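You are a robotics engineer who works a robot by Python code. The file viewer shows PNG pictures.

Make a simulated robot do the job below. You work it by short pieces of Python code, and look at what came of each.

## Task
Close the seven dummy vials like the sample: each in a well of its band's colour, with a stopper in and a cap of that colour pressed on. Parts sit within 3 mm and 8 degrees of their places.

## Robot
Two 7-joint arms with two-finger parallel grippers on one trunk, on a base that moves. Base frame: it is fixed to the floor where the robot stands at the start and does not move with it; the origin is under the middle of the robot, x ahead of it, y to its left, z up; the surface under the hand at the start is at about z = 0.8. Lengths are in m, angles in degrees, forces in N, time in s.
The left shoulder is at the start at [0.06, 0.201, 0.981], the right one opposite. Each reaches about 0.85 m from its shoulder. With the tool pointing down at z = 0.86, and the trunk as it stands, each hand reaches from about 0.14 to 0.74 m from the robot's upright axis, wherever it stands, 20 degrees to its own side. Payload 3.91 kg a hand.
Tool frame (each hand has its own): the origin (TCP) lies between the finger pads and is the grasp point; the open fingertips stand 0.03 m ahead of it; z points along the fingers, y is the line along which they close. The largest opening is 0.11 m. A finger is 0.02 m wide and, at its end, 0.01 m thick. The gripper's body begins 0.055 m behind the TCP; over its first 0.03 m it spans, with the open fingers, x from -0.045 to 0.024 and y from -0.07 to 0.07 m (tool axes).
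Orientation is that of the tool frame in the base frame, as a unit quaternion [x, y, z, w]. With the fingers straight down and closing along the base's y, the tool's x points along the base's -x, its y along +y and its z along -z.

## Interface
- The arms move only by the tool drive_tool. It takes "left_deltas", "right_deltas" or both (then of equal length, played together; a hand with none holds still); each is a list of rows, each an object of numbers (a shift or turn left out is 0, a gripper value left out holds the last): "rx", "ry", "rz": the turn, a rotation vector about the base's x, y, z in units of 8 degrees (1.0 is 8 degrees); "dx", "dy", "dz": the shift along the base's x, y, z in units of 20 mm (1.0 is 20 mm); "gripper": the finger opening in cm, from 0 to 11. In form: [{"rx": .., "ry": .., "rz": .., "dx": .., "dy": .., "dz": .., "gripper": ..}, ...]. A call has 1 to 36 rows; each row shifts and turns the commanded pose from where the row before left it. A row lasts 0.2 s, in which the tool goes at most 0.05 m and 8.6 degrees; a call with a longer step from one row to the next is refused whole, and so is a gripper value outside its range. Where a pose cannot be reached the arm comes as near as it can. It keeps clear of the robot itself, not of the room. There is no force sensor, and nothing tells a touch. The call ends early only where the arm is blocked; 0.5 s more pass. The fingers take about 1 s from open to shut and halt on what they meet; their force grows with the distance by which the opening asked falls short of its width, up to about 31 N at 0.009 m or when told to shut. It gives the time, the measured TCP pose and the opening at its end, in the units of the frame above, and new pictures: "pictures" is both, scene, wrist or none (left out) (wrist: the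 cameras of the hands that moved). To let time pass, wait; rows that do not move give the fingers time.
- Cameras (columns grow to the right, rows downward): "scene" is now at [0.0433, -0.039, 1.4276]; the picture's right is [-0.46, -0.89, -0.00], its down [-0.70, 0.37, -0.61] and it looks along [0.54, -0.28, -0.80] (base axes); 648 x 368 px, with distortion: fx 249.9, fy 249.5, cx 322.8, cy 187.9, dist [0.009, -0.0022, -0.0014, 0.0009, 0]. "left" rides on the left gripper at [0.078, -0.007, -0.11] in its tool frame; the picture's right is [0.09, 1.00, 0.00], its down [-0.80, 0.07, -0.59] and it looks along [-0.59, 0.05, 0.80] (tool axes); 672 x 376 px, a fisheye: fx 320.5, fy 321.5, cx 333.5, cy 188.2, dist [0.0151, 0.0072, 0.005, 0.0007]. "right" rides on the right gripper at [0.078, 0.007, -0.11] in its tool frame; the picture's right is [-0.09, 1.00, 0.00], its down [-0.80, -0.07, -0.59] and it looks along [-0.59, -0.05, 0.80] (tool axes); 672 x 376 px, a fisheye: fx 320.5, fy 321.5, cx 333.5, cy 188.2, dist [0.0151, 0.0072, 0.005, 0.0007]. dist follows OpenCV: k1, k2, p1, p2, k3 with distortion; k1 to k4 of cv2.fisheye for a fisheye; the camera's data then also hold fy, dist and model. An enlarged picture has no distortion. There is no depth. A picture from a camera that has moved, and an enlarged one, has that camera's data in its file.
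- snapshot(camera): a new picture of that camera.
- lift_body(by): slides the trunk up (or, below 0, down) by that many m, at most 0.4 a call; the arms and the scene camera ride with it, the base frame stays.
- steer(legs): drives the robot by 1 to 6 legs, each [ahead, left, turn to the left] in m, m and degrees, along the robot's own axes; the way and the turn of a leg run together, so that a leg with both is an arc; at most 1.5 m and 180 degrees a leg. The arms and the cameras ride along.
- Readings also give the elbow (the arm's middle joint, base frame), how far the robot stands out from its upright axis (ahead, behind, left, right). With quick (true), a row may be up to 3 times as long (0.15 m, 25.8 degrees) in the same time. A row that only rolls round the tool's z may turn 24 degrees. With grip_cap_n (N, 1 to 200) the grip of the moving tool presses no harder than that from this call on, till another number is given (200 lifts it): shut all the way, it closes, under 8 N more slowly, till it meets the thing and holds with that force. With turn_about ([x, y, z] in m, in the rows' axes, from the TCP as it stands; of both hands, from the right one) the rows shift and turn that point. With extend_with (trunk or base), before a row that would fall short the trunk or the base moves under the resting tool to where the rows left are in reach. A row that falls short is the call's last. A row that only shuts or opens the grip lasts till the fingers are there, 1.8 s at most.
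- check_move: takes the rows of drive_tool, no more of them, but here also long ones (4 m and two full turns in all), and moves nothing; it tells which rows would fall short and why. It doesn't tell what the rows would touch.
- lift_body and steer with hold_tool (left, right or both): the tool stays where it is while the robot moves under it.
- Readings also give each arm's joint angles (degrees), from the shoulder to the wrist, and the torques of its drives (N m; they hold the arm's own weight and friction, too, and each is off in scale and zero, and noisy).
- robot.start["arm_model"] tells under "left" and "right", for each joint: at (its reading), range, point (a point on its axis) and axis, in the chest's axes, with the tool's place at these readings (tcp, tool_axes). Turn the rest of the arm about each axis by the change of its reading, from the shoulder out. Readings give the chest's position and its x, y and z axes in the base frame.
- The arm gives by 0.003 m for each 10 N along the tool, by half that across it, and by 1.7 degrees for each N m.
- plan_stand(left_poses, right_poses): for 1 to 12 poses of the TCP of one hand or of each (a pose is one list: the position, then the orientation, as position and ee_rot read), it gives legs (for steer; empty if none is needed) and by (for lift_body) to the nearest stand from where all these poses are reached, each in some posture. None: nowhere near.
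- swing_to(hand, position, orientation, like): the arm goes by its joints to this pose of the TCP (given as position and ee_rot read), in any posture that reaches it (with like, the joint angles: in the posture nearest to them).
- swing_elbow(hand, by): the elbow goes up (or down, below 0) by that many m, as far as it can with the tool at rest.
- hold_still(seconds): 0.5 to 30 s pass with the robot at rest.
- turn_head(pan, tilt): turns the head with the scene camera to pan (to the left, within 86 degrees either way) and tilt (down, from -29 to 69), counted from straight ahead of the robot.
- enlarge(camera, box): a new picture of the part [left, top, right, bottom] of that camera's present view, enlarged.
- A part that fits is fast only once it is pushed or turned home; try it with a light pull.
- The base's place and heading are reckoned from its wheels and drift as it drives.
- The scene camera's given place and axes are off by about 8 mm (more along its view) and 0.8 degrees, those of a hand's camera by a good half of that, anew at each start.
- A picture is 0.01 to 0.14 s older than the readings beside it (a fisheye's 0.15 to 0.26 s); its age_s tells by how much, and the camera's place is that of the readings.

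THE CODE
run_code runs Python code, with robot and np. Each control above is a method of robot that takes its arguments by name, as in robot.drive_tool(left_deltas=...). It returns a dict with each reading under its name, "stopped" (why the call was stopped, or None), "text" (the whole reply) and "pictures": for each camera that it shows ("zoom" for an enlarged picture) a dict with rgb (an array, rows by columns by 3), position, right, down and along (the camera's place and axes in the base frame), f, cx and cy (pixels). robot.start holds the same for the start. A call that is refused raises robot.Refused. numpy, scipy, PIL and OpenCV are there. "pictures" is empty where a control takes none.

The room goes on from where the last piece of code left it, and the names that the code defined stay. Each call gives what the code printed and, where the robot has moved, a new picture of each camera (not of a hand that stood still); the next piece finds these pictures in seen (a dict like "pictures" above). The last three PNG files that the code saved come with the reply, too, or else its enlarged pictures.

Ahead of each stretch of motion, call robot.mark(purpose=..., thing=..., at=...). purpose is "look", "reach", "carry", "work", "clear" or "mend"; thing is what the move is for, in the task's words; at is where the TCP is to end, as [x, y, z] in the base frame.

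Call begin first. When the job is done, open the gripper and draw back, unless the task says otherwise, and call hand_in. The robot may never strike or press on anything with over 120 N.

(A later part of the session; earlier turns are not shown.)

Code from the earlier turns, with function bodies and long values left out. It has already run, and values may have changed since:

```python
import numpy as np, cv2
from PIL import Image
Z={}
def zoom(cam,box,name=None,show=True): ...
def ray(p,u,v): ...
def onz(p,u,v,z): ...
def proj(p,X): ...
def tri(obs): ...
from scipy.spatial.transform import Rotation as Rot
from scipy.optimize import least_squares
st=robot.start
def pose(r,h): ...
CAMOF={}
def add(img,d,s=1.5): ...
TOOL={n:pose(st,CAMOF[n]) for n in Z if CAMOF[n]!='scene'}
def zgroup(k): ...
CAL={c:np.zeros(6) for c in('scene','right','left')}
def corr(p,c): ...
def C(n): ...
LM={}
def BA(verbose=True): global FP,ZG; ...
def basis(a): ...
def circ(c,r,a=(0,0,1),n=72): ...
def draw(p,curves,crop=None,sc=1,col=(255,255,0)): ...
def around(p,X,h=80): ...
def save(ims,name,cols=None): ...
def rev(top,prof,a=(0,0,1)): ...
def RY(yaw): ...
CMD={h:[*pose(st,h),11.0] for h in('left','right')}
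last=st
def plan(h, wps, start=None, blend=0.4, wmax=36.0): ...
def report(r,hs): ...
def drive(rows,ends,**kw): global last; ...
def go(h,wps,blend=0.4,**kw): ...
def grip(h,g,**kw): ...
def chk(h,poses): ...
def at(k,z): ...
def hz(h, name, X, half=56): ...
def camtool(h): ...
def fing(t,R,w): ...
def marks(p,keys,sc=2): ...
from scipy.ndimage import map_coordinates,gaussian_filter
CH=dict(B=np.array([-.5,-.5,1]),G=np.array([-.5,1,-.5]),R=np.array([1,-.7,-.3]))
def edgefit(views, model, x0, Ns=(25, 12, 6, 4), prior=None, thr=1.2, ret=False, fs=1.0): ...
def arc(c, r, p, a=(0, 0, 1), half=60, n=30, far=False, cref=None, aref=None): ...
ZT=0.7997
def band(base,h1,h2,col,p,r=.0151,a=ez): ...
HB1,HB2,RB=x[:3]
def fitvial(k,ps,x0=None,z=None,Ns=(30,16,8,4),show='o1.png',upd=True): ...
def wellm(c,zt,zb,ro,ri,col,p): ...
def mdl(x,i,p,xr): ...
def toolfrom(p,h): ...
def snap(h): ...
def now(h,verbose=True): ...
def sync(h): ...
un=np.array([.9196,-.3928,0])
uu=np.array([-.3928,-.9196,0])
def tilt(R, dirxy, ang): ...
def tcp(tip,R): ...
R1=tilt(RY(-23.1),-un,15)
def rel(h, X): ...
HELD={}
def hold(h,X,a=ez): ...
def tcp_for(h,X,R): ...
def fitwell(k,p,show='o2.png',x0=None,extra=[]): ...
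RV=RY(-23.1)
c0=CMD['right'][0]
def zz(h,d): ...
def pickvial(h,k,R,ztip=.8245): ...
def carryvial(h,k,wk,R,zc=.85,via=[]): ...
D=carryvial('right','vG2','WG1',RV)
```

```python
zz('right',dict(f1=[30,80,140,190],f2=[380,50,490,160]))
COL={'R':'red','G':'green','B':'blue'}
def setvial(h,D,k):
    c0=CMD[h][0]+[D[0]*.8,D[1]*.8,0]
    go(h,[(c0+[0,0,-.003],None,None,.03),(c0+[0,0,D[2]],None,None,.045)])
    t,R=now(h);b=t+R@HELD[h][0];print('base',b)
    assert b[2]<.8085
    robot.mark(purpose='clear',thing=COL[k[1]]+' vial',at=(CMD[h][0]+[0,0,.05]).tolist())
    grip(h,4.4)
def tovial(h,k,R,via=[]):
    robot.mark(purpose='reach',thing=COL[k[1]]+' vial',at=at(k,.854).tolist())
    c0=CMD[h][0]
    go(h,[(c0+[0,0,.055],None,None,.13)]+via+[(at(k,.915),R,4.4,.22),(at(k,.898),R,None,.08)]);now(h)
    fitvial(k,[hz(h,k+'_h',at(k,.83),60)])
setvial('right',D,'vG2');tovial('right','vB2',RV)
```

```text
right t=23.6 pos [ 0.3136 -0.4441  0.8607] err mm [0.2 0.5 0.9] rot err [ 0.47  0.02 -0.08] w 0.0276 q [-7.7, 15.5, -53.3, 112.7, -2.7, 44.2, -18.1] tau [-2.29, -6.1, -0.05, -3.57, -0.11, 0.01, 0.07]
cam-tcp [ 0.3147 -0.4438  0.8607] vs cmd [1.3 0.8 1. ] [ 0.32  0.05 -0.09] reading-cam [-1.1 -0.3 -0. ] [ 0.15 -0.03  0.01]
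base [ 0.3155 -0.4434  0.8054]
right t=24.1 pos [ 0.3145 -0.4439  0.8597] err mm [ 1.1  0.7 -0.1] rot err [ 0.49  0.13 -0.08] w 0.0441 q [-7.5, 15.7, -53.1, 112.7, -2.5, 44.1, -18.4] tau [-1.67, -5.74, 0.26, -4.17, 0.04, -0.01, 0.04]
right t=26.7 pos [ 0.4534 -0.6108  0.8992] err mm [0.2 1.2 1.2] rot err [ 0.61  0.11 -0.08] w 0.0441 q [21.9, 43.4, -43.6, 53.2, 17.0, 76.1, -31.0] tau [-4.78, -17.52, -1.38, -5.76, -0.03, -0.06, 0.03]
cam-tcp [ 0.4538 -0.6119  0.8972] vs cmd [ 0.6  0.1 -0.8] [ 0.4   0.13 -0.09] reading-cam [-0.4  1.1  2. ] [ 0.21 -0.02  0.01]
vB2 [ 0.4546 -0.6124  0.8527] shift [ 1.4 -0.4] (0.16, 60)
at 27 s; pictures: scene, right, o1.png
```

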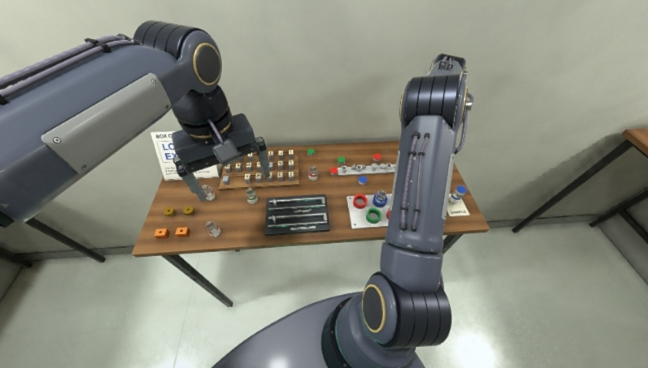

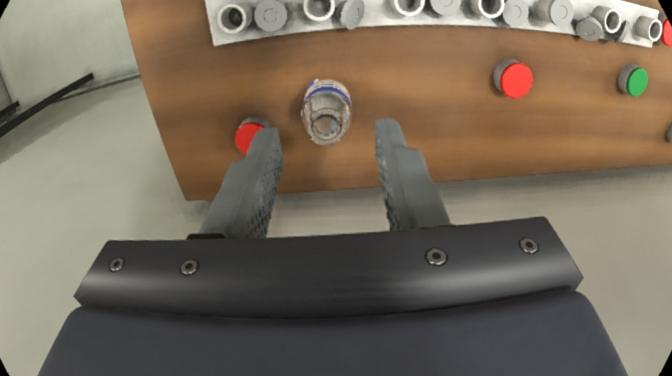

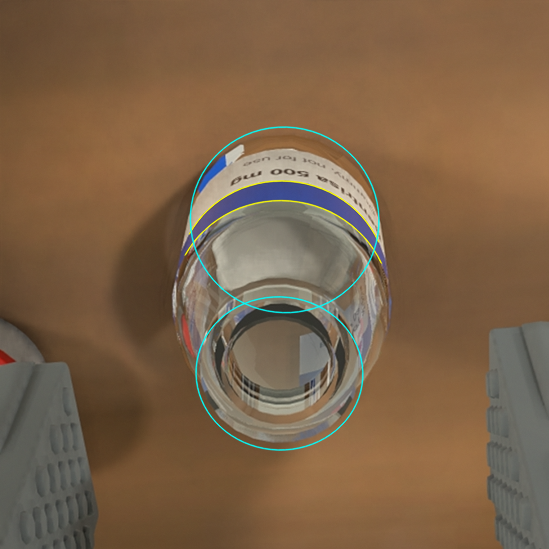

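```python
pickvial('right','vB2',RV)
assert .026<last['right_width']<.03
zz('right',dict(g2=[200,0,400,90]))
D=carryvial('right','vB2','WB2',RV,zc=.866)
```

```text
right t=28.1 pos [ 0.4549 -0.6113  0.8536] err mm [ 0.9  1.2 -0.9] rot err [ 0.49  0.13 -0.08] w 0.0441 q [23.2, 46.2, -42.1, 56.1, 17.9, 70.3, -31.7] tau [-4.32, -17.53, -1.48, -5.41, 0.06, -0.07, 0.01]
right t=29.6 pos [ 0.4546 -0.6115  0.8541] err mm [ 0.6  1.  -0.4] rot err [ 0.31 -0.18 -0.22] w 0.0281 q [23.2, 46.0, -42.1, 56.4, 17.9, 69.9, -31.8] tau [-3.66, -16.84, -1.33, -5.76, 0.08, -0.04, -0.01]
cam-tcp [ 0.4549 -0.6131  0.8537] vs cmd [ 0.9 -0.6 -0.8] [ 0.23 -0.15 -0.17] reading-cam [-0.3  1.6  0.4] [ 0.08 -0.03 -0.05]
vB2 [ 0.4562 -0.6129  0.8527] shift [ 1.6 -0.5] (0.74, 60)
held [-1.0304  0.4723 54.0414] [-0.0009  0.0047 -1.    ]
right t=32.6 pos [ 0.255  -0.4507  0.8872] err mm [1.  0.1 0.2] rot err [ 0.43 -0.2  -0.22] w 0.0281 q [-12.7, -0.2, -58.0, 118.2, -18.3, 49.0, -11.7] tau [-0.74, -2.15, 1.42, -4.51, -0.06, 0.01, 0.09]
cam-tcp [ 0.2537 -0.4516  0.8858] vs cmd [-0.2 -0.7 -1.3] [ 0.34 -0.08 -0.06] reading-cam [1.3 0.9 1.4] [ 0.09 -0.12 -0.15]
vB2 [ 0.2549 -0.4513  0.8847] shift [-0.  -0.1] (0.77, 57)
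WB2 [ 0.2538 -0.4521  0.8253] shift [-1.3 -1.3] (0.58, 60)
well-vial [-1.1248 -0.7892] vial vs held [-0.0381 -0.0894] axis [ 0.0012 -0.002   1.    ]
at 33 s; pictures: scene, right, og.png, o2.png
```

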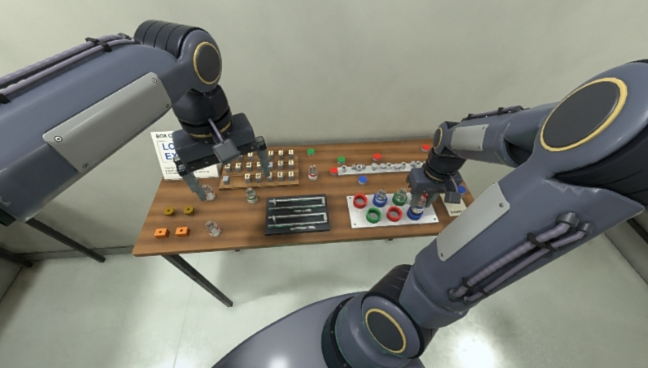

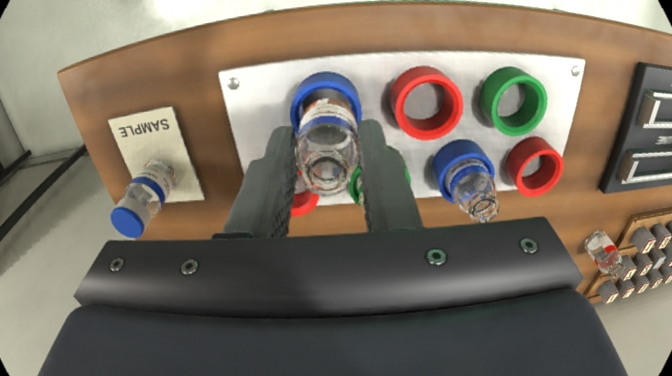

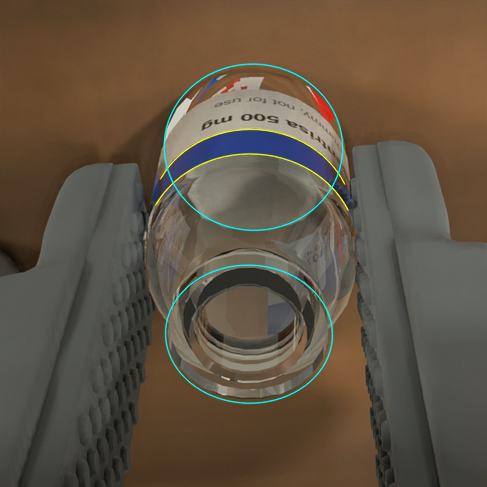

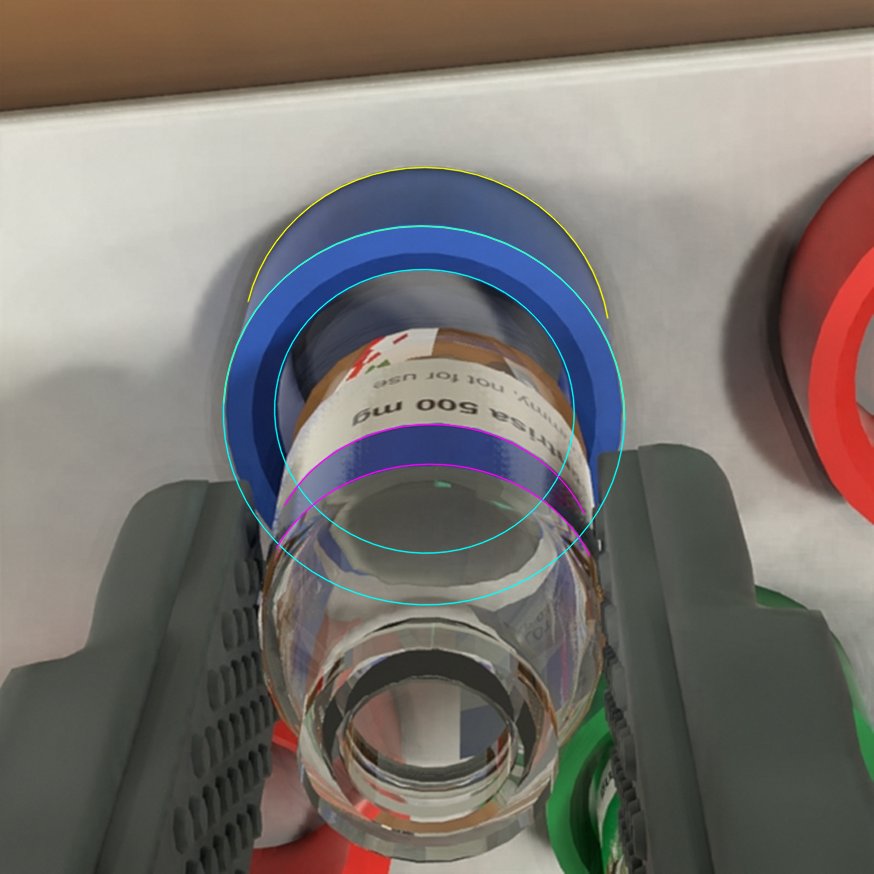

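```python
zz('right',dict(h1=[95,140,207,252]))
D[2]=.8598-CMD['right'][0][2]
setvial('right',D,'vB2');tovial('right','vR3',RV)
```

```text
right t=34.2 pos [ 0.2541 -0.4496  0.8597] err mm [ 1.   1.8 -0.1] rot err [ 0.34 -0.07 -0.22] w 0.0281 q [-8.6, 6.3, -58.8, 119.9, -10.7, 42.2, -19.1] tau [-1.17, -3.57, 0.7, -4.37, -0.01, 0.06, -0.01]
cam-tcp [ 0.2533 -0.4523  0.8584] vs cmd [ 0.2 -0.8 -1.4] [ 0.17 -0.11 -0.07] reading-cam [0.8 2.7 1.3] [ 0.17  0.04 -0.15]
base [ 0.2545 -0.4521  0.8044]
right t=34.9 pos [ 0.2543 -0.4501  0.8597] err mm [ 1.2  1.3 -0.1] rot err [ 0.56 -0.11 -0.22] w 0.0438 q [-8.5, 6.4, -58.8, 119.7, -10.6, 42.3, -19.3] tau [-1.03, -3.12, 0.63, -4.03, 0.02, 0.02, 0.04]
right t=37.9 pos [ 0.5204 -0.2538  0.8982] err mm [1.6 1.7 0.2] rot err [ 0.47  0.02 -0.22] w 0.0438 q [-23.8, 38.0, -38.1, 85.4, 3.3, 60.3, 14.2] tau [-4.52, -12.42, -0.15, -5.28, 0.06, -0.09, -0.01]
cam-tcp [ 0.5214 -0.255   0.8983] vs cmd [2.6 0.5 0.3] [ 0.36 -0.01 -0.07] reading-cam [-1.   1.2 -0.1] [ 0.12  0.03 -0.14]
vR3 [ 0.5188 -0.2555  0.8527] shift [-0.   0.1] (0.21, 60)
at 38 s; pictures: scene, right, o1.png
```

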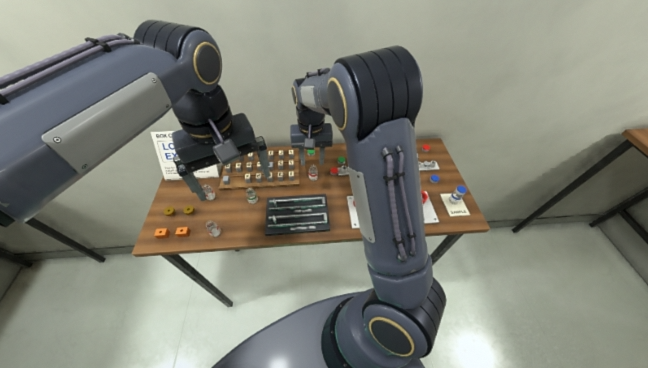

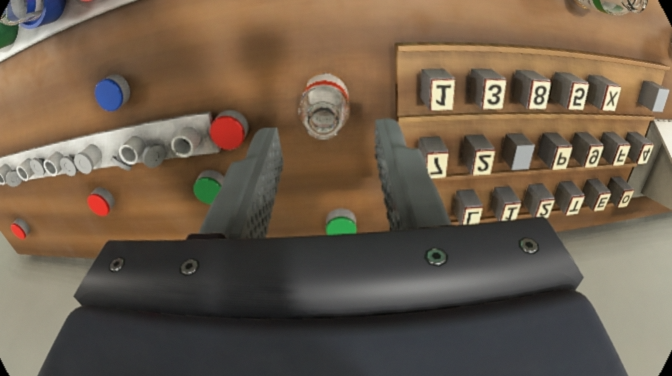

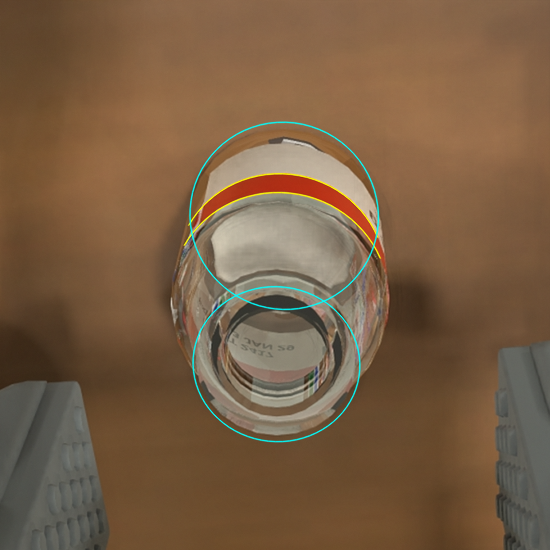

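```python
pickvial('right','vR3',RV)
assert .026<last['right_width']<.03
zz('right',dict(i2=[60,110,230,220]))
D=carryvial('right','vR3','WR2',RV,zc=.872)
```

```text
right t=39.3 pos [ 0.5177 -0.2542  0.8553] err mm [1.5 1.7 0.8] rot err [ 0.47  0.02 -0.22] w 0.0438 q [-21.2, 41.2, -36.6, 88.7, 4.6, 53.5, 13.1] tau [-4.91, -12.78, -0.41, -4.91, 0.06, -0.09, 0.05]
right t=40.9 pos [ 0.5177 -0.2538  0.8557] err mm [1.5 2.1 1.2] rot err [ 0.56 -0.11 -0.22] w 0.0279 q [-21.2, 41.2, -36.6, 88.7, 4.6, 53.5, 13.2] tau [-4.94, -13.17, -0.55, -4.85, -0.03, -0.09, 0.06]
cam-tcp [ 0.5166 -0.2552  0.8562] vs cmd [0.5 0.8 1.7] [ 0.33  0.02 -0.06] reading-cam [ 1.1  1.4 -0.5] [ 0.23 -0.13 -0.16]
vR3 [ 0.5174 -0.2547  0.8527] shift [-1.4  0.8] (0.56, 58)
held [-0.625   0.4496 56.47  ] [ 0.0025  0.0052 -1.    ]
right t=44.7 pos [ 0.2915 -0.4975  0.8895] err mm [1.1 1.3 0. ] rot err [ 0.25  0.07 -0.08] w 0.0279 q [-0.4, 12.0, -53.2, 105.9, -3.6, 51.3, -25.8] tau [-2.02, -5.71, 0.42, -4.77, 0.02, -0.08, 0.08]
cam-tcp [ 0.2917 -0.4996  0.8898] vs cmd [ 1.3 -0.8  0.3] [ 0.05  0.01 -0.12] reading-cam [-0.2  2.1 -0.3] [0.2  0.05 0.04]
vR3 [ 0.2924 -0.4993  0.8863] shift [-0.   0.1] (0.46, 56)
WR2 [ 0.2924 -0.4998  0.8253] shift [ 1.3 -1.1] (0.22, 60)
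well-vial [ 0.0011 -0.4846] vial vs held [-0.0038  0.1152] axis [-0.      0.0049  1.    ]
at 45 s; pictures: scene, right, og.png, o2.png
```

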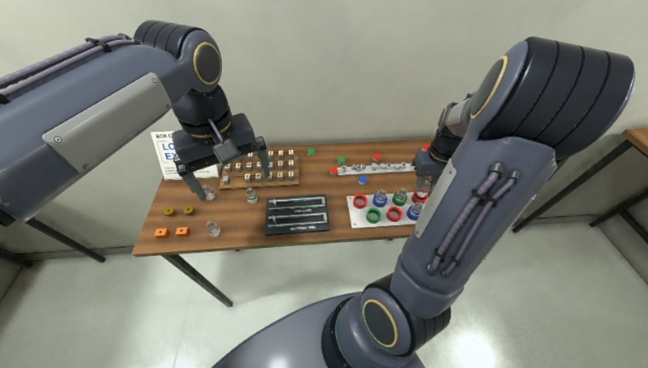

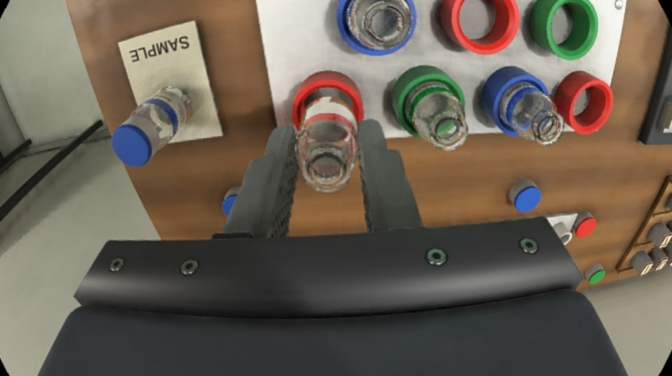

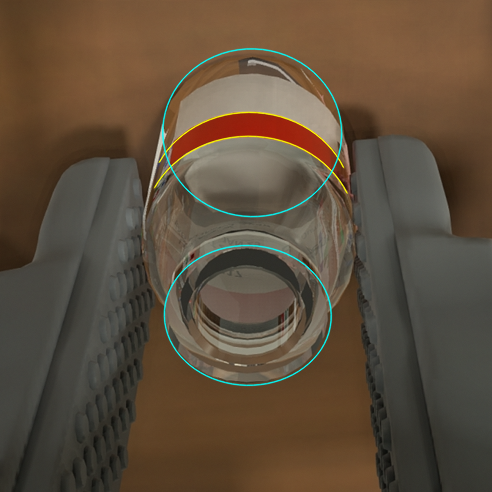

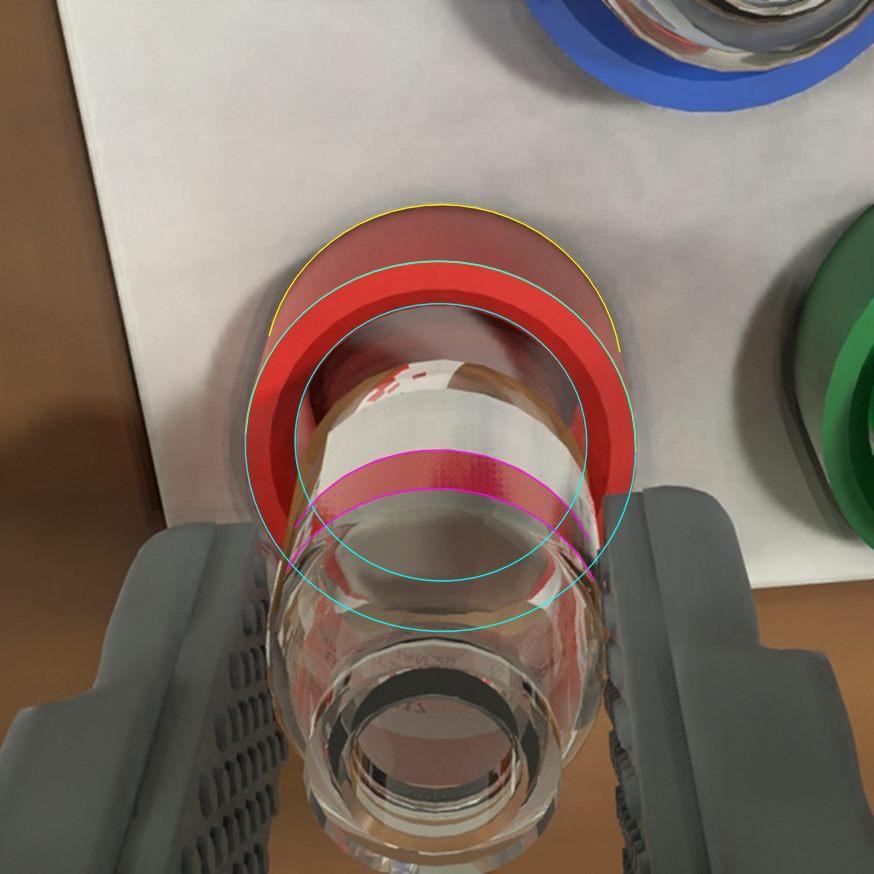

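```python
zz('right',dict(j1=[100,70,212,182],j2=[390,50,580,170]))
D[2]=.8598-CMD['right'][0][2]
setvial('right',D,'vR3')
for n,u,v in(('r7',122,496),('r7',301,547),('b',138,143),('b',291,134)):
    X=onz(C(n),u,v,ZT);print(X,X@un,X@uu)
X,e=tri([(C('b'),98,7),(corr(st['pictures']['right'],CAL['right']),622,301)]);print(X,e,X@un,X@uu)
for k in('vR1','vR2','vG1'):
    LM[k][2]=ZT+.053;print(k,LM[k],LM[k]@un,LM[k]@uu)
```

```text
right t=46.3 pos [ 0.2914 -0.498   0.8617] err mm [1.  1.2 1.9] rot err [ 0.25  0.07 -0.08] w 0.0279 q [4.1, 16.2, -51.2, 107.4, 0.9, 46.3, -29.7] tau [-1.12, -6.14, 0.07, -4.34, 0.07, -0.08, 0.03]
cam-tcp [ 0.2904 -0.4999  0.8612] vs cmd [ 0.1 -0.7  1.4] [ 0.13  0.03 -0.17] reading-cam [1.  1.9 0.5] [0.12 0.04 0.08]
base [ 0.2912 -0.4996  0.8047]
right t=47.1 pos [ 0.292  -0.4989  0.8609] err mm [1.6 0.3 1.1] rot err [ 0.38  0.16 -0.08] w 0.044 q [4.3, 16.4, -51.1, 107.3, 1.0, 46.3, -29.8] tau [-2.25, -7.91, -0.11, -4.22, -0.06, -0.06, 0.08]
[0.6686 0.026  0.7997] 0.6046040088370361 -0.2864766900086148
[0.735  0.1845 0.7997] 0.6034162905956368 -0.4583949858726375
[0.7327 0.176  0.7997] 0.6046587898912984 -0.4496573633052435
[0.6657 0.0184 0.7997] 0.604926914844854 -0.278423989042233
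[0.7958 0.1436 0.9355] [1.7, 1.7] 0.6753974050161204 -0.444637188332286
vR1 [0.4652 0.0748 0.8527] 0.39840352328820056 -0.25151017356240957
vR2 [0.5941 0.0592 0.8527] 0.5231327963569397 -0.28779627721885814
vG1 [ 0.522  -0.0524  0.8527] 0.5006344835281156 -0.156862346323649
at 47 s; pictures: scene, right, 125_zoom.png, 126_zoom.png
```

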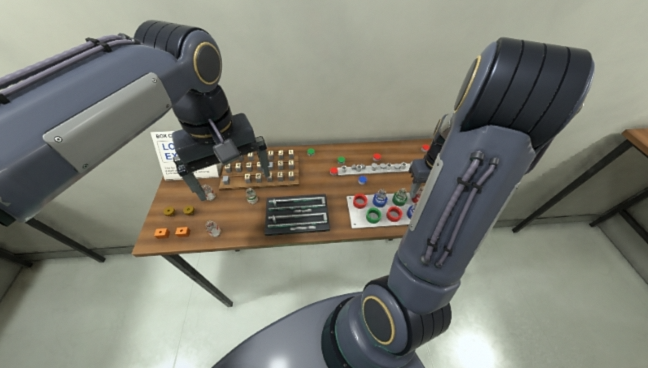

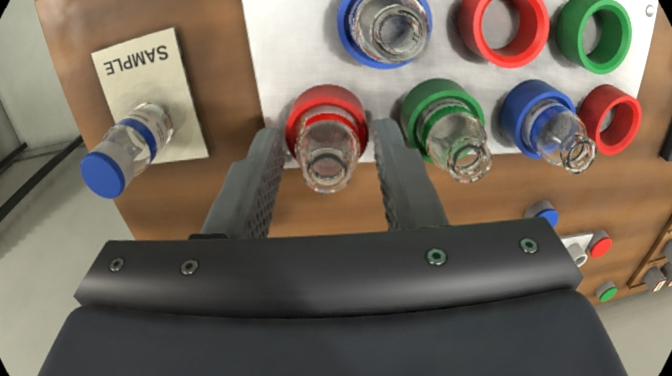

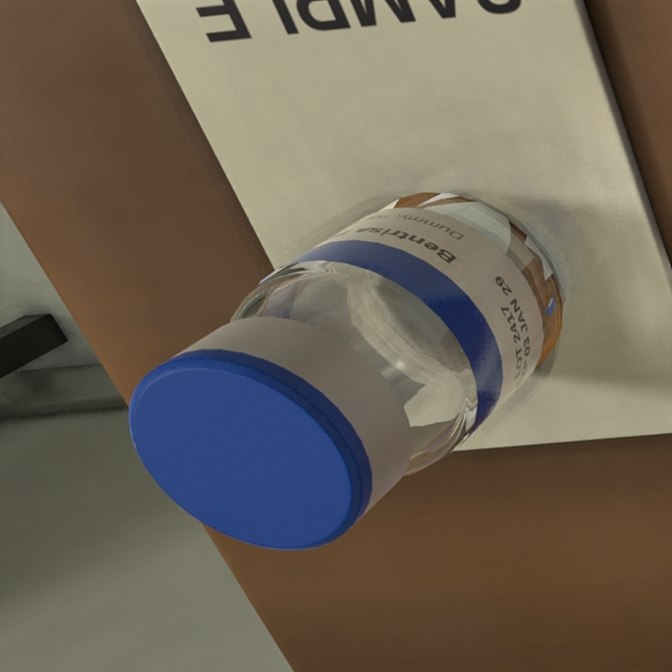

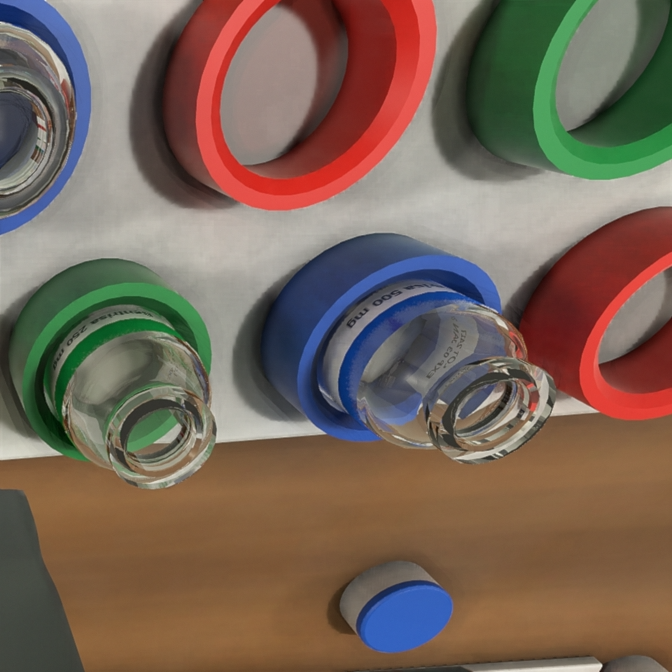

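```python
RS=RY(-113.1)
c0=CMD['right'][0]
robot.mark(purpose='reach',thing='stopper',at=at('S7',.865).tolist())
go('right',[(c0+[0,0,.05],None,None,.13),(at('S7',.905),RY(-100),3.2,.15),(at('S7',.865),RS,None,.08)])
now('right')
robot.mark(purpose='reach',thing='red vial',at=at('vR1',.854).tolist())
go('left',[(at('vR1',.94),RV,4.4,.18),(at('vR1',.898),RV,None,.08)]);now('left')
fitvial('vR1',[hz('left','vR1_h',at('vR1',.83),60)])
chk('left',[(at('vR1',.93),RV),(at('WR3',.93),RV),(at('WR3',.86),RV),(at('WG2',.86),RV),(at('WR1',.86),RV)]);
```

```text
right t=51.0 pos [ 0.39   -0.6137  0.8643] err mm [ 0.7  0.4 -0.7] rot err [-0.19 -0.13 -0.06] w 0.0318 q [15.0, 43.3, -61.1, 70.2, 30.0, 67.1, 44.2] tau [-4.34, -15.38, -2.95, -4.76, 0.09, -0.08, 0.05]
cam-tcp [ 0.3893 -0.6142  0.8657] vs cmd [ 0.  -0.2  0.7] [-0.19 -0.03 -0.1 ] reading-cam [ 0.7  0.5 -1.4] [ 0.   -0.1   0.04]
left t=54.1 pos [0.4622 0.0778 0.8966] err mm [-3.   3.  -1.4] rot err [-0.11  0.02 -0.22] w 0.0441 q [-24.1, 35.3, -3.8, 95.6, -19.3, 57.9, 9.2] tau [-4.13, -13.34, 2.13, -5.69, 0.01, -0.03, -0.12]
cam-tcp [0.4636 0.076  0.8973] vs cmd [-1.6  1.2 -0.7] [-0.11 -0.08 -0.09] reading-cam [-1.4  1.8 -0.7] [ 0.    0.11 -0.13]
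vR1 [0.4639 0.0749 0.8527] shift [-1.3  0.1] (0.4, 44)
left hand would fall short: row 2, 3, 4 (row 2: the arm would meet the other arm; short by 0.131 m and 0.0 degrees; another posture of the arm reaches the last pose; with extend_with the robot looks for a place from which the rows are in reach)
at 54 s; pictures: scene, right, left, o1.png
```

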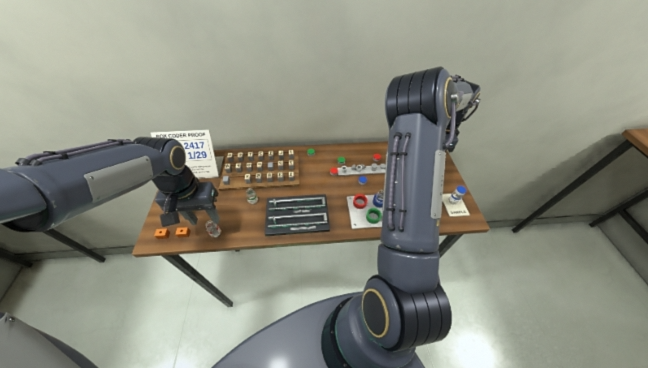

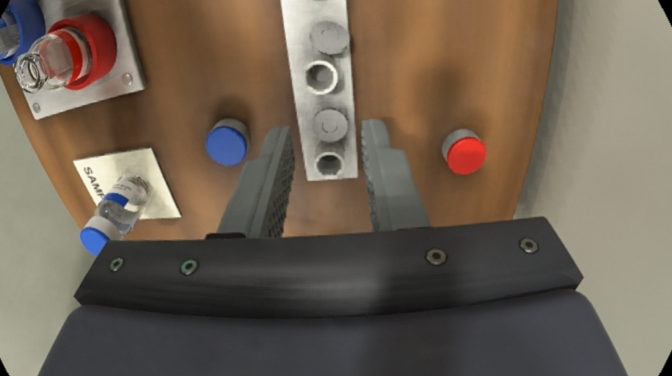

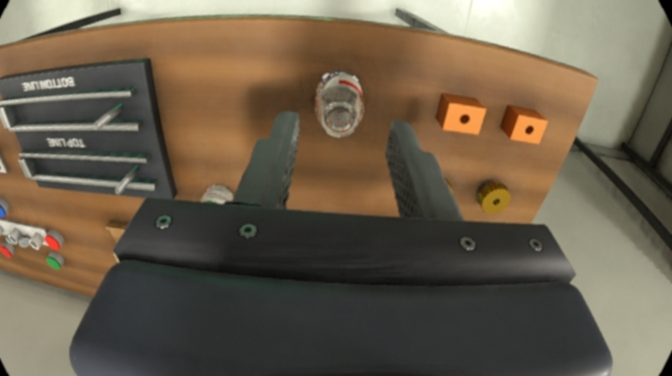

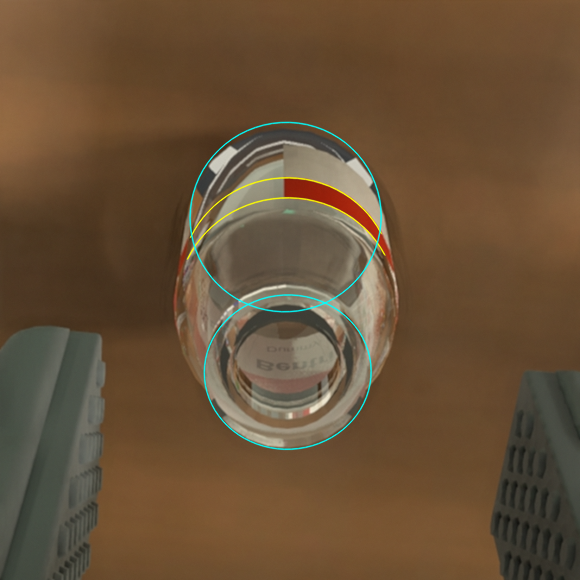

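```python
print(last['right_elbow'],last['left_elbow'])
def RL(yaw,lean):
    R=RY(yaw);return tilt(R,R[:,0],lean)
for yaw in(-23,-45,-68):
  for lean in(0,15,25,35):
    for k in('WR3','WG2','WR1'):
        R=RL(yaw,lean);print(yaw,lean,k,end=' ')
        p,Rc,g=CMD['left'];rows=[]
        for p2,R2 in[(tcp(at('vR1',.90),RL(-23,lean)),RL(-23,lean)),(tcp(at(k,.90),R),R),(tcp(at(k,.83),R),R)]:
            d=(np.array(p2)-p)/.02;rv=np.degrees(Rot.from_matrix(R2@Rc.T).as_rotvec())/8
            rows.append(dict(zip(('dx','dy','dz','rx','ry','rz'),map(float,[*d,*rv]))));p,Rc=p2,R2
        print(robot.check_move(left_deltas=rows)['text'][:125])
```

```text
[0.2828, -0.3414, 1.189] [0.2405, 0.221, 1.2688]
-23 0 WR3 left hand would fall short: row 2, 3 (row 2: the arm would meet the other arm; short by 0.131 m and 0.0 degrees; the last pos
-23 0 WG2 left hand would fall short: row 2, 3 (row 2: the arm would meet the other arm; short by 0.07 m and 0.0 degrees; another postu
-23 0 WR1 left hand would fall short: row 2 (row 2: the arm would meet the other arm; short by 0.005 m and 0.0 degrees; another posture
-23 15 WR3 left hand would fall short: row 2, 3 (row 2: the arm would meet the other arm; short by 0.148 m and 0.0 degrees; the last pos
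-23 15 WG2 left hand would fall short: row 2, 3 (row 2: the arm would meet the other arm; short by 0.089 m and 0.0 degrees; the last pos
-23 15 WR1 left hand would fall short: row 2, 3 (row 2: the arm would meet the other arm; short by 0.044 m and 0.0 degrees; another post
-23 25 WR3 left hand would fall short: row 2, 3 (row 2: the arm would meet the other arm; short by 0.155 m and 0.0 degrees; the last pos
-23 25 WG2 left hand would fall short: row 2, 3 (row 2: the arm would meet the other arm; short by 0.095 m and 0.0 degrees; the last pos
-23 25 WR1 left hand would fall short: row 2, 3 (row 2: the arm would meet the other arm; short by 0.056 m and 0.0 degrees; the last pos
-23 35 WR3 left hand would fall short: row 2, 3 (row 2: the arm would meet the other arm; short by 0.16 m and 0.0 degrees; the last pose
-23 35 WG2 left hand would fall short: row 2, 3 (row 2: the arm would meet the other arm; short by 0.099 m and 0.0 degrees; the last pos
-23 35 WR1 left hand would fall short: row 2, 3 (row 2: the arm would meet the other arm; short by 0.063 m and 0.0 degrees; the last pos
-45 0 WR3 left hand would fall short: row 2, 3 (row 2: the arm would meet the other arm; short by 0.131 m and 6.0 degrees; the last pos
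-45 0 WG2 left hand would fall short: row 2, 3 (row 2: the arm would meet the other arm; short by 0.07 m and 3.0 degrees; another postu
-45 0 WR1 left hand would fall short: row 2 (row 2: the arm would meet the other arm; short by 0.005 m and 0.0 degrees; another posture
-45 15 WR3 left hand would fall short: row 2, 3 (row 2: the arm would meet the other arm; short by 0.13 m and 6.0 degrees; the last pose
-45 15 WG2 left hand would fall short: row 2, 3 (row 2: the arm would meet the other arm; short by 0.068 m and 3.0 degrees; the last pos
-45 15 WR1 left hand would fall short: row 2 (row 2: the arm would meet the other arm; short by 0.018 m and 1.0 degrees; another posture
-45 25 WR3 left hand would fall short: row 2, 3 (row 2: the arm would meet the other arm; short by 0.125 m and 6.0 degrees; the last pos
-45 25 WG2 left hand would fall short: row 2, 3 (row 2: the arm would meet the other arm; short by 0.061 m and 3.0 degrees; the last pos
-45 25 WR1 left hand would fall short: row 2 (row 2: the arm would meet the other arm; short by 0.013 m and 1.0 degrees; another posture
-45 35 WR3 left hand would fall short: row 2, 3 (row 2: the arm would meet the other arm; short by 0.12 m and 5.0 degrees; the last pose
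-45 35 WG2 left hand would fall short: row 2, 3 (row 2: the arm would meet the other arm; short by 0.055 m and 2.0 degrees; no clear pos
-45 35 WR1 left hand would fall short: row 2 (row 2: the arm would meet the other arm; short by 0.004 m and 0.0 degrees; another posture
-68 0 WR3 left hand would fall short: row 2, 3 (row 2: the arm would meet the other arm; short by 0.131 m and 11.0 degrees; the last po
-68 0 WG2 left hand would fall short: row 2, 3 (row 2: the arm would meet the other arm; short by 0.07 m and 7.0 degrees; another postu
-68 0 WR1 left hand would fall short: row 2 (row 2: the arm would meet the other arm; short by 0.005 m and 0.0 degrees; another posture
-68 15 WR3 left hand would fall short: row 2, 3 (row 2: the arm would meet the other arm; short by 0.11 m and 10.0 degrees; the last pos
-68 15 WG2 left hand would fall short: row 2, 3 (row 2: the arm would meet the other arm; short by 0.045 m and 5.0 degrees; another post
-68 15 WR1 every row is in reach
-68 25 WR3 left hand would fall short: row 2, 3 (row 2: the arm would meet the other arm; short by 0.091 m and 8.0 degrees; the last pos
-68 25 WG2 left hand would fall short: row 2, 3 (row 2: the arm would meet the other arm; short by 0.023 m and 2.0 degrees; another post
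-68 25 WR1 every row is in reach
-68 35 WR3 left hand would fall short: row 2, 3 (row 2: the arm would meet the other arm; short by 0.071 m and 6.0 degrees; the last pos
-68 35 WG2 every row is in reach
-68 35 WR1 every row is in reach
at 54 s; pictures: scene
```

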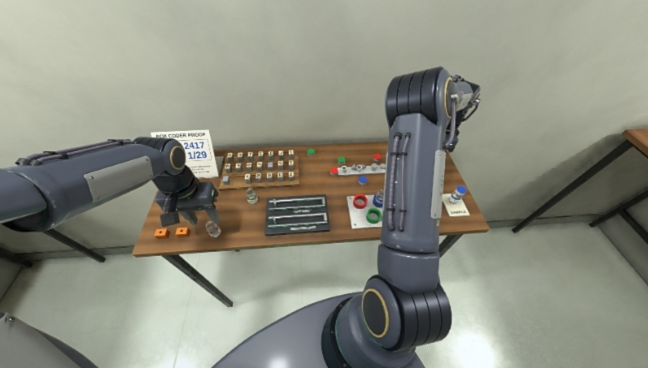

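```python
AM=st['arm_model']
def fk(h,q,r=None):
    m=AM[h];r=r or last;Rr=np.eye(3);tt=np.zeros(3);pts=[]
    for i in range(7):
        p=np.array(m['point'][i]);a=np.array(m['axis'][i]);a=a/np.linalg.norm(a)
        pts.append(Rr@p+tt)
        Ri=Rot.from_rotvec(a*np.radians(q[i]-m['at'][i])).as_matrix()
        tt=tt+Rr@(p-Ri@p);Rr=Rr@Ri
    cp=np.array(r['chest position']);cR=np.array(r['chest axes']).T
    return cp+cR@(Rr@np.array(m['tcp'])+tt),cR@Rr@np.array(m['tool_axes']).T,np.array(pts)@cR.T+cp
q=last['right_joint angles'];t,R,P=fk('right',q);print(t,last['right_position']);print(P)
S=P[1];Wr=P[5];E=P[3];ax=(Wr-S)/np.linalg.norm(Wr-S)
for a in range(-30,91,10):
    e=S+Rot.from_rotvec(ax*np.radians(a)).apply(E-S)
    def dseg(x,a_,b_):
        s=np.clip((x-a_)@(b_-a_)/((b_-a_)@(b_-a_)),0,1);return np.linalg.norm(x-a_-s*(b_-a_))
    print(a,e,[round(min(min(dseg(at('WR3',z),S,e),dseg(at('WR3',z),e,Wr)) for z in(zz_-.1,zz_-.05,zz_)),3) for zz_ in(1.065,1.135)])
```

```text
[ 0.3887 -0.6117  0.8684] [0.3903, -0.6132, 0.8645]
[[ 0.0609 -0.1455  0.8318]
 [ 0.061  -0.2008  0.983 ]
 [ 0.1282 -0.2429  1.0461]
 [ 0.285  -0.3415  1.1932]
 [ 0.318  -0.4275  1.1549]
 [ 0.3881 -0.6104  1.0734]
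 [ 0.3883 -0.6108  1.0034]]
-30 [ 0.3472 -0.3061  1.1285] [np.float64(0.093), np.float64(0.082)]
-20 [ 0.3292 -0.3149  1.154 ] [np.float64(0.094), np.float64(0.065)]
-10 [ 0.3082 -0.3268  1.1758] [np.float64(0.098), np.float64(0.051)]
0 [ 0.285  -0.3415  1.1932] [np.float64(0.103), np.float64(0.043)]
10 [ 0.2603 -0.3585  1.2057] [np.float64(0.11), np.float64(0.047)]
20 [ 0.2348 -0.3773  1.2129] [np.float64(0.118), np.float64(0.058)]
30 [ 0.2092 -0.3973  1.2145] [np.float64(0.126), np.float64(0.075)]
40 [ 0.1845 -0.418   1.2105] [np.float64(0.135), np.float64(0.092)]
50 [ 0.1612 -0.4386  1.2011] [np.float64(0.143), np.float64(0.11)]
60 [ 0.1402 -0.4587  1.1865] [np.float64(0.151), np.float64(0.127)]
70 [ 0.122  -0.4775  1.1672] [np.float64(0.158), np.float64(0.143)]
80 [ 0.1072 -0.4944  1.1437] [np.float64(0.164), np.float64(0.158)]
90 [ 0.0963 -0.5091  1.1169] [np.float64(0.17), np.float64(0.168)]
at 54 s; pictures: none, as the robot has not moved
```

```python
def ik(h,t,R,q0,elbow=None,we=0.3):
    lo,hi=np.array(AM[h]['range']).T
    def f(q):
        t2,R2,P=fk(h,q);r=[(t2-t)*1000,np.degrees(Rot.from_matrix(R2@R.T).as_rotvec())*5]
        r.append((P[3]-elbow)*1000*we*.05 if elbow is not None else (q-q0)*.003)
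        return np.concatenate(r)
    s=least_squares(f,np.clip(q0,lo+.1,hi-.1),bounds=(lo,hi));return s.x,np.abs(s.fun[:6]).max()
q0=np.array(last['right_joint angles']);t0,R0_,_=fk('right',q0);qq=q0
for a in(20,40,60,70,80):
    e=S+Rot.from_rotvec(ax*np.radians(a)).apply(E-S)
    qq,err=ik('right',t0,R0_,qq,e);print(a,qq.round(1),round(err,2),fk('right',qq)[2][3])
    dev=np.array([fk('right',q0+(qq-q0)*s)[0]+fk('right',q0+(qq-q0)*s)[1][:,2]*.03-t0-R0_[:,2]*.03 for s in np.linspace(0,1,11)])*1000
    print('   dev',dev[5].round(1),dev[:,2].min().round(1))
```

```text
20 [ 26.6  35.1 -35.3  70.2   8.6  63.   56.5] 0.0 [ 0.2348 -0.3773  1.2129]
   dev [-3.9  2.1 -6.4] -6.4
40 [ 45.6  31.4  -2.6  70.2 -13.5  63.5  69.8] 0.0 [ 0.1844 -0.418   1.2105]
   dev [-13.3  12.1 -27.4] -27.4
60 [ 65.4  34.1  30.8  70.2 -34.4  68.4  81.8] 0.0 [ 0.1401 -0.4586  1.1865]
   dev [-22.6  34.3 -57.8] -57.8
70 [ 72.9  37.5  45.2  70.2 -44.1  72.2  86.7] 0.0 [ 0.122  -0.4774  1.1672]
   dev [-25.9  50.  -73.4] -73.4
80 [ 78.2  41.9  57.6  70.2 -53.2  76.7  90.8] 0.0 [ 0.1072 -0.4944  1.1437]
   dev [-28.2  68.2 -88.2] -88.2
at 54 s; pictures: none, as the robot has not moved
```

```python
def mkrows(start,poses):
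    p,Rc=start[:2];rows=[]
    for p2,R2 in poses:
        d=(np.array(p2)-p)/.02;rv=np.degrees(Rot.from_matrix(R2@Rc.T).as_rotvec())/8
        rows.append(dict(zip(('dx','dy','dz','rx','ry','rz'),map(float,[*d,*rv]))));p,Rc=np.array(p2),R2
    return rows
for pr in([.30,-.66,.93],[.25,-.68,.93],[.20,-.68,.93],[.15,-.68,.93],[.20,-.75,.93],[.10,-.68,.93]):
    for yaw,lean in((-23,0),(-68,15)):
        R=RL(yaw,lean)
        rr=mkrows(CMD['right'],[(pr,RS)])+[{}]*3
        rl=[{}]+mkrows(CMD['left'],[(tcp(at('vR1',.90),RL(-23,lean)),RL(-23,lean)),(tcp(at('WR3',.90),R),R),(tcp(at('WR3',.83),R),R)])
        print(pr,yaw,lean,robot.check_move(left_deltas=rl,right_deltas=rr)['text'][:140])
```

```text
[0.3, -0.66, 0.93] -23 0 left hand would fall short: row 3, 4 (row 3: the arm would meet the other arm; short by 0.049 m and 0.0 degrees; the last pose is in reach w
[0.3, -0.66, 0.93] -68 15 left hand would fall short: row 3, 4 (row 3: the arm would meet the other arm; short by 0.053 m and 5.0 degrees; the last pose is in reach w
[0.25, -0.68, 0.93] -23 0 left hand would fall short: row 3 (row 3: the arm would meet the other arm; short by 0.02 m and 0.0 degrees; the last pose is in reach with 
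[0.25, -0.68, 0.93] -68 15 left hand would fall short: row 3 (row 3: the arm would meet the other arm; short by 0.027 m and 2.0 degrees; the last pose is in reach with
[0.2, -0.68, 0.93] -23 0 every row is in reach
[0.2, -0.68, 0.93] -68 15 every row is in reach
[0.15, -0.68, 0.93] -23 0 every row is in reach
[0.15, -0.68, 0.93] -68 15 every row is in reach
[0.2, -0.75, 0.93] -23 0 left hand would fall short: row 3 (row 3: the arm would meet the other arm; short by 0.013 m and 0.0 degrees; the last pose is in reach with
[0.2, -0.75, 0.93] -68 15 every row is in reach
[0.1, -0.68, 0.93] -23 0 every row is in reach
[0.1, -0.68, 0.93] -68 15 every row is in reach
at 54 s; pictures: scene
```

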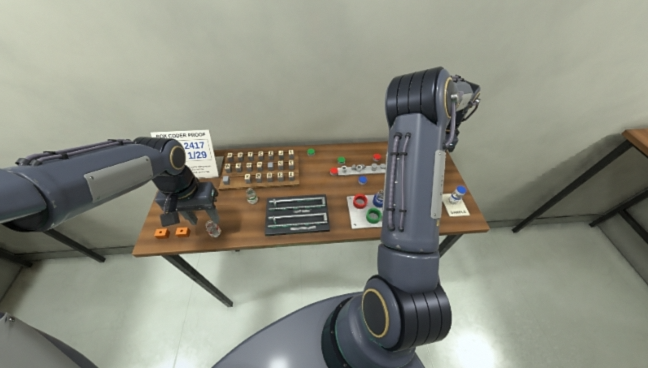

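```python
zz('right',dict(k1=[262,0,400,190],k2=[10,0,170,130],k3=[70,110,260,260],k4=[340,100,500,200]))
robot.mark(purpose='clear',thing='wells',at=[.16,-.68,.93])
c0=CMD['right'][0]
go('right',[(c0+[-.01,-.005,.06],None,None,.13),([.16,-.68,.93],None,None,.2)])
robot.mark(purpose='reach',thing='red vial',at=at('vR1',.854).tolist())
hz.c.pop('left',None)
pickvial('left','vR1',RV,ztip=.8255)
chk('left',[(at('vR1',.925),RV),(at('WR3',.925),RV),(at('WR3',.86),RV),(at('WG2',.86),RV),(at('WR1',.86),RV)]);
```

```text
right t=56.6 pos [ 0.1612 -0.6788  0.9302] err mm [1.2 1.2 0.2] rot err [-0.22 -0.28 -0.06] w 0.0318 q [32.9, 26.6, -65.5, 76.9, 26.3, 71.0, 17.4] tau [-1.0, -11.91, -2.75, -5.79, -0.06, 0.04, 0.07]
left t=58.0 pos [0.4639 0.0741 0.8544] err mm [-1.5  0.5 -1.1] rot err [-0.11  0.02 -0.22] w 0.0441 q [-23.0, 39.7, -4.5, 97.4, -20.2, 51.6, 10.0] tau [-4.65, -13.63, 2.15, -5.67, 0.01, -0.04, -0.03]
left t=59.6 pos [0.4638 0.074  0.8544] err mm [-1.6  0.4 -1.1] rot err [ 0.07  0.34 -0.08] w 0.0274 q [-23.1, 39.8, -4.6, 97.2, -20.3, 51.9, 10.1] tau [-5.13, -13.37, 2.25, -5.73, 0.06, 0.09, -0.01]
cam-tcp [0.4641 0.0761 0.8552] vs cmd [-1.3  2.5 -0.3] [0.15 0.19 0.04] reading-cam [-0.3 -2.1 -0.8] [-0.08  0.15 -0.12]
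vR1 [0.4636 0.0765 0.8527] shift [-0.3  1.6] (2.23, 36)
held [ 0.4357  0.1401 55.496 ] [ 0.004  0.001 -1.   ]
every row is in reach
at 60 s; pictures: scene, right, left, og.png
```

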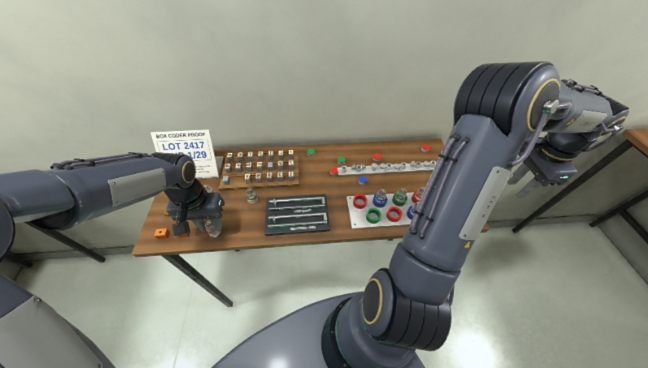

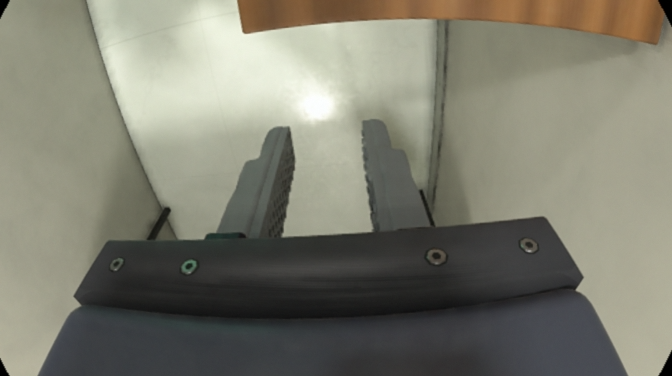

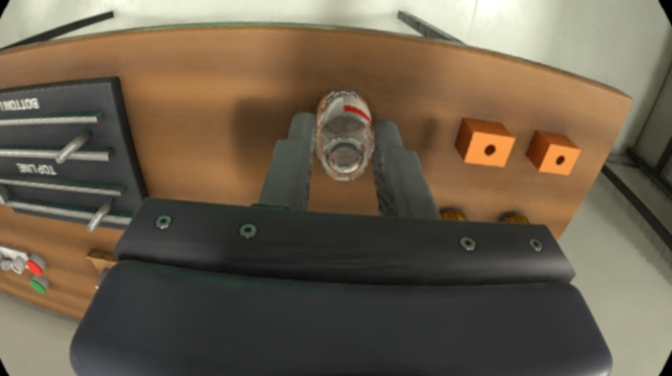

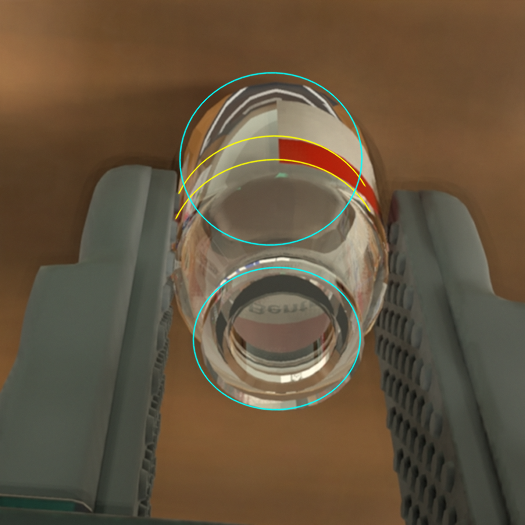

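```python
def fitvial(k,ps,x0=None,z=None,Ns=(30,16,8,4),show='o1.png',upd=True):
    z=ZT if z is None else z
    x0=LM[k][:2] if x0 is None else x0
    m=lambda x,i,p,xr: band(np.array([x[0],x[1],z]),HB1,HB2,k[1],p,RB)
    ps=[dict(p) for p in ps]
    x,q=edgefit(ps,m,x0,Ns,thr=4)
    for p in ps:
        c=gaussian_filter(p['rgb']@CH[k[1]],1.5);P,_=arc([x[0],x[1],z+(HB1+HB2)/2],RB,p,half=62,n=30)
        uv=np.clip(proj(p,P).astype(int),0,np.array(c.shape[::-1])-1);val=c[uv[:,1],uv[:,0]];good=val>.6*np.percentile(val,85)
        mk=np.zeros(c.shape,np.uint8)
        for (a,_,_) in m(x,0,p,x):
            for u,g in zip(proj(p,a),good&np.roll(good,1)&np.roll(good,-1)):
                if g: cv2.circle(mk,(int(u[0]),int(u[1])),7,1,-1)
        p['mask']=mk>0
    x,q=edgefit(ps,m,x,(8,5,3),thr=3);top=np.array([x[0],x[1],z+.053]);print(k,top,'shift',((x-x0)*1000).round(1),q)
    if upd: LM[k]=top
    ims=[]
    for i,p in enumerate(ps):
        h=p['f']*.036/((top-p['position'])@p['along'])
        ims.append(draw(p,[c[0] for c in m(x,i,p,x)]+[(c,(0,255,255)) for c in rev(top,[(0,.01),(.053,.0143)])],around(p,top-[0,0,.024],h),300/h))
    if show: save(ims,show)
    return top
vv=fitvial('vR1',[C('vR1_g')],upd=False,show='og.png');hold('left',vv-[0,0,.053])
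D=carryvial('left','vR1','WR3',RV,zc=.864)
```

```text
vR1 [0.4644 0.0773 0.8527] shift [0.5 2.4] (0.16, 26)
held [ 0.0188  1.1402 55.4953] [ 0.004  0.001 -1.   ]
left t=64.5 pos [ 0.2772 -0.3942  0.8876] err mm [-1.   2.3 -0.9] rot err [ 0.   0.  -0.1] w 0.0274 q [-69.4, 90.1, 4.3, 18.1, -11.1, 90.8, 48.6] tau [-2.35, -23.36, 0.69, -7.49, 0.06, 0.02, -0.07]
cam-tcp [ 0.2762 -0.395   0.8878] vs cmd [-2.1  1.6 -0.6] [ 0.16 -0.16 -0.08] reading-cam [ 1.   0.8 -0.2] [-0.16  0.16 -0.02]
vR1 [ 0.2765 -0.3938  0.8854] shift [-0.2 -0.1] (0.15, 14)
WR3 [ 0.2781 -0.3935  0.8253] shift [-0.6  2. ] (0.35, 60)
well-vial [1.5533 0.2874] vial vs held [-0.2293 -0.0762] axis [-0.0062 -0.0003  1.    ]
at 64 s; pictures: scene, left, og.png, o2.png
```

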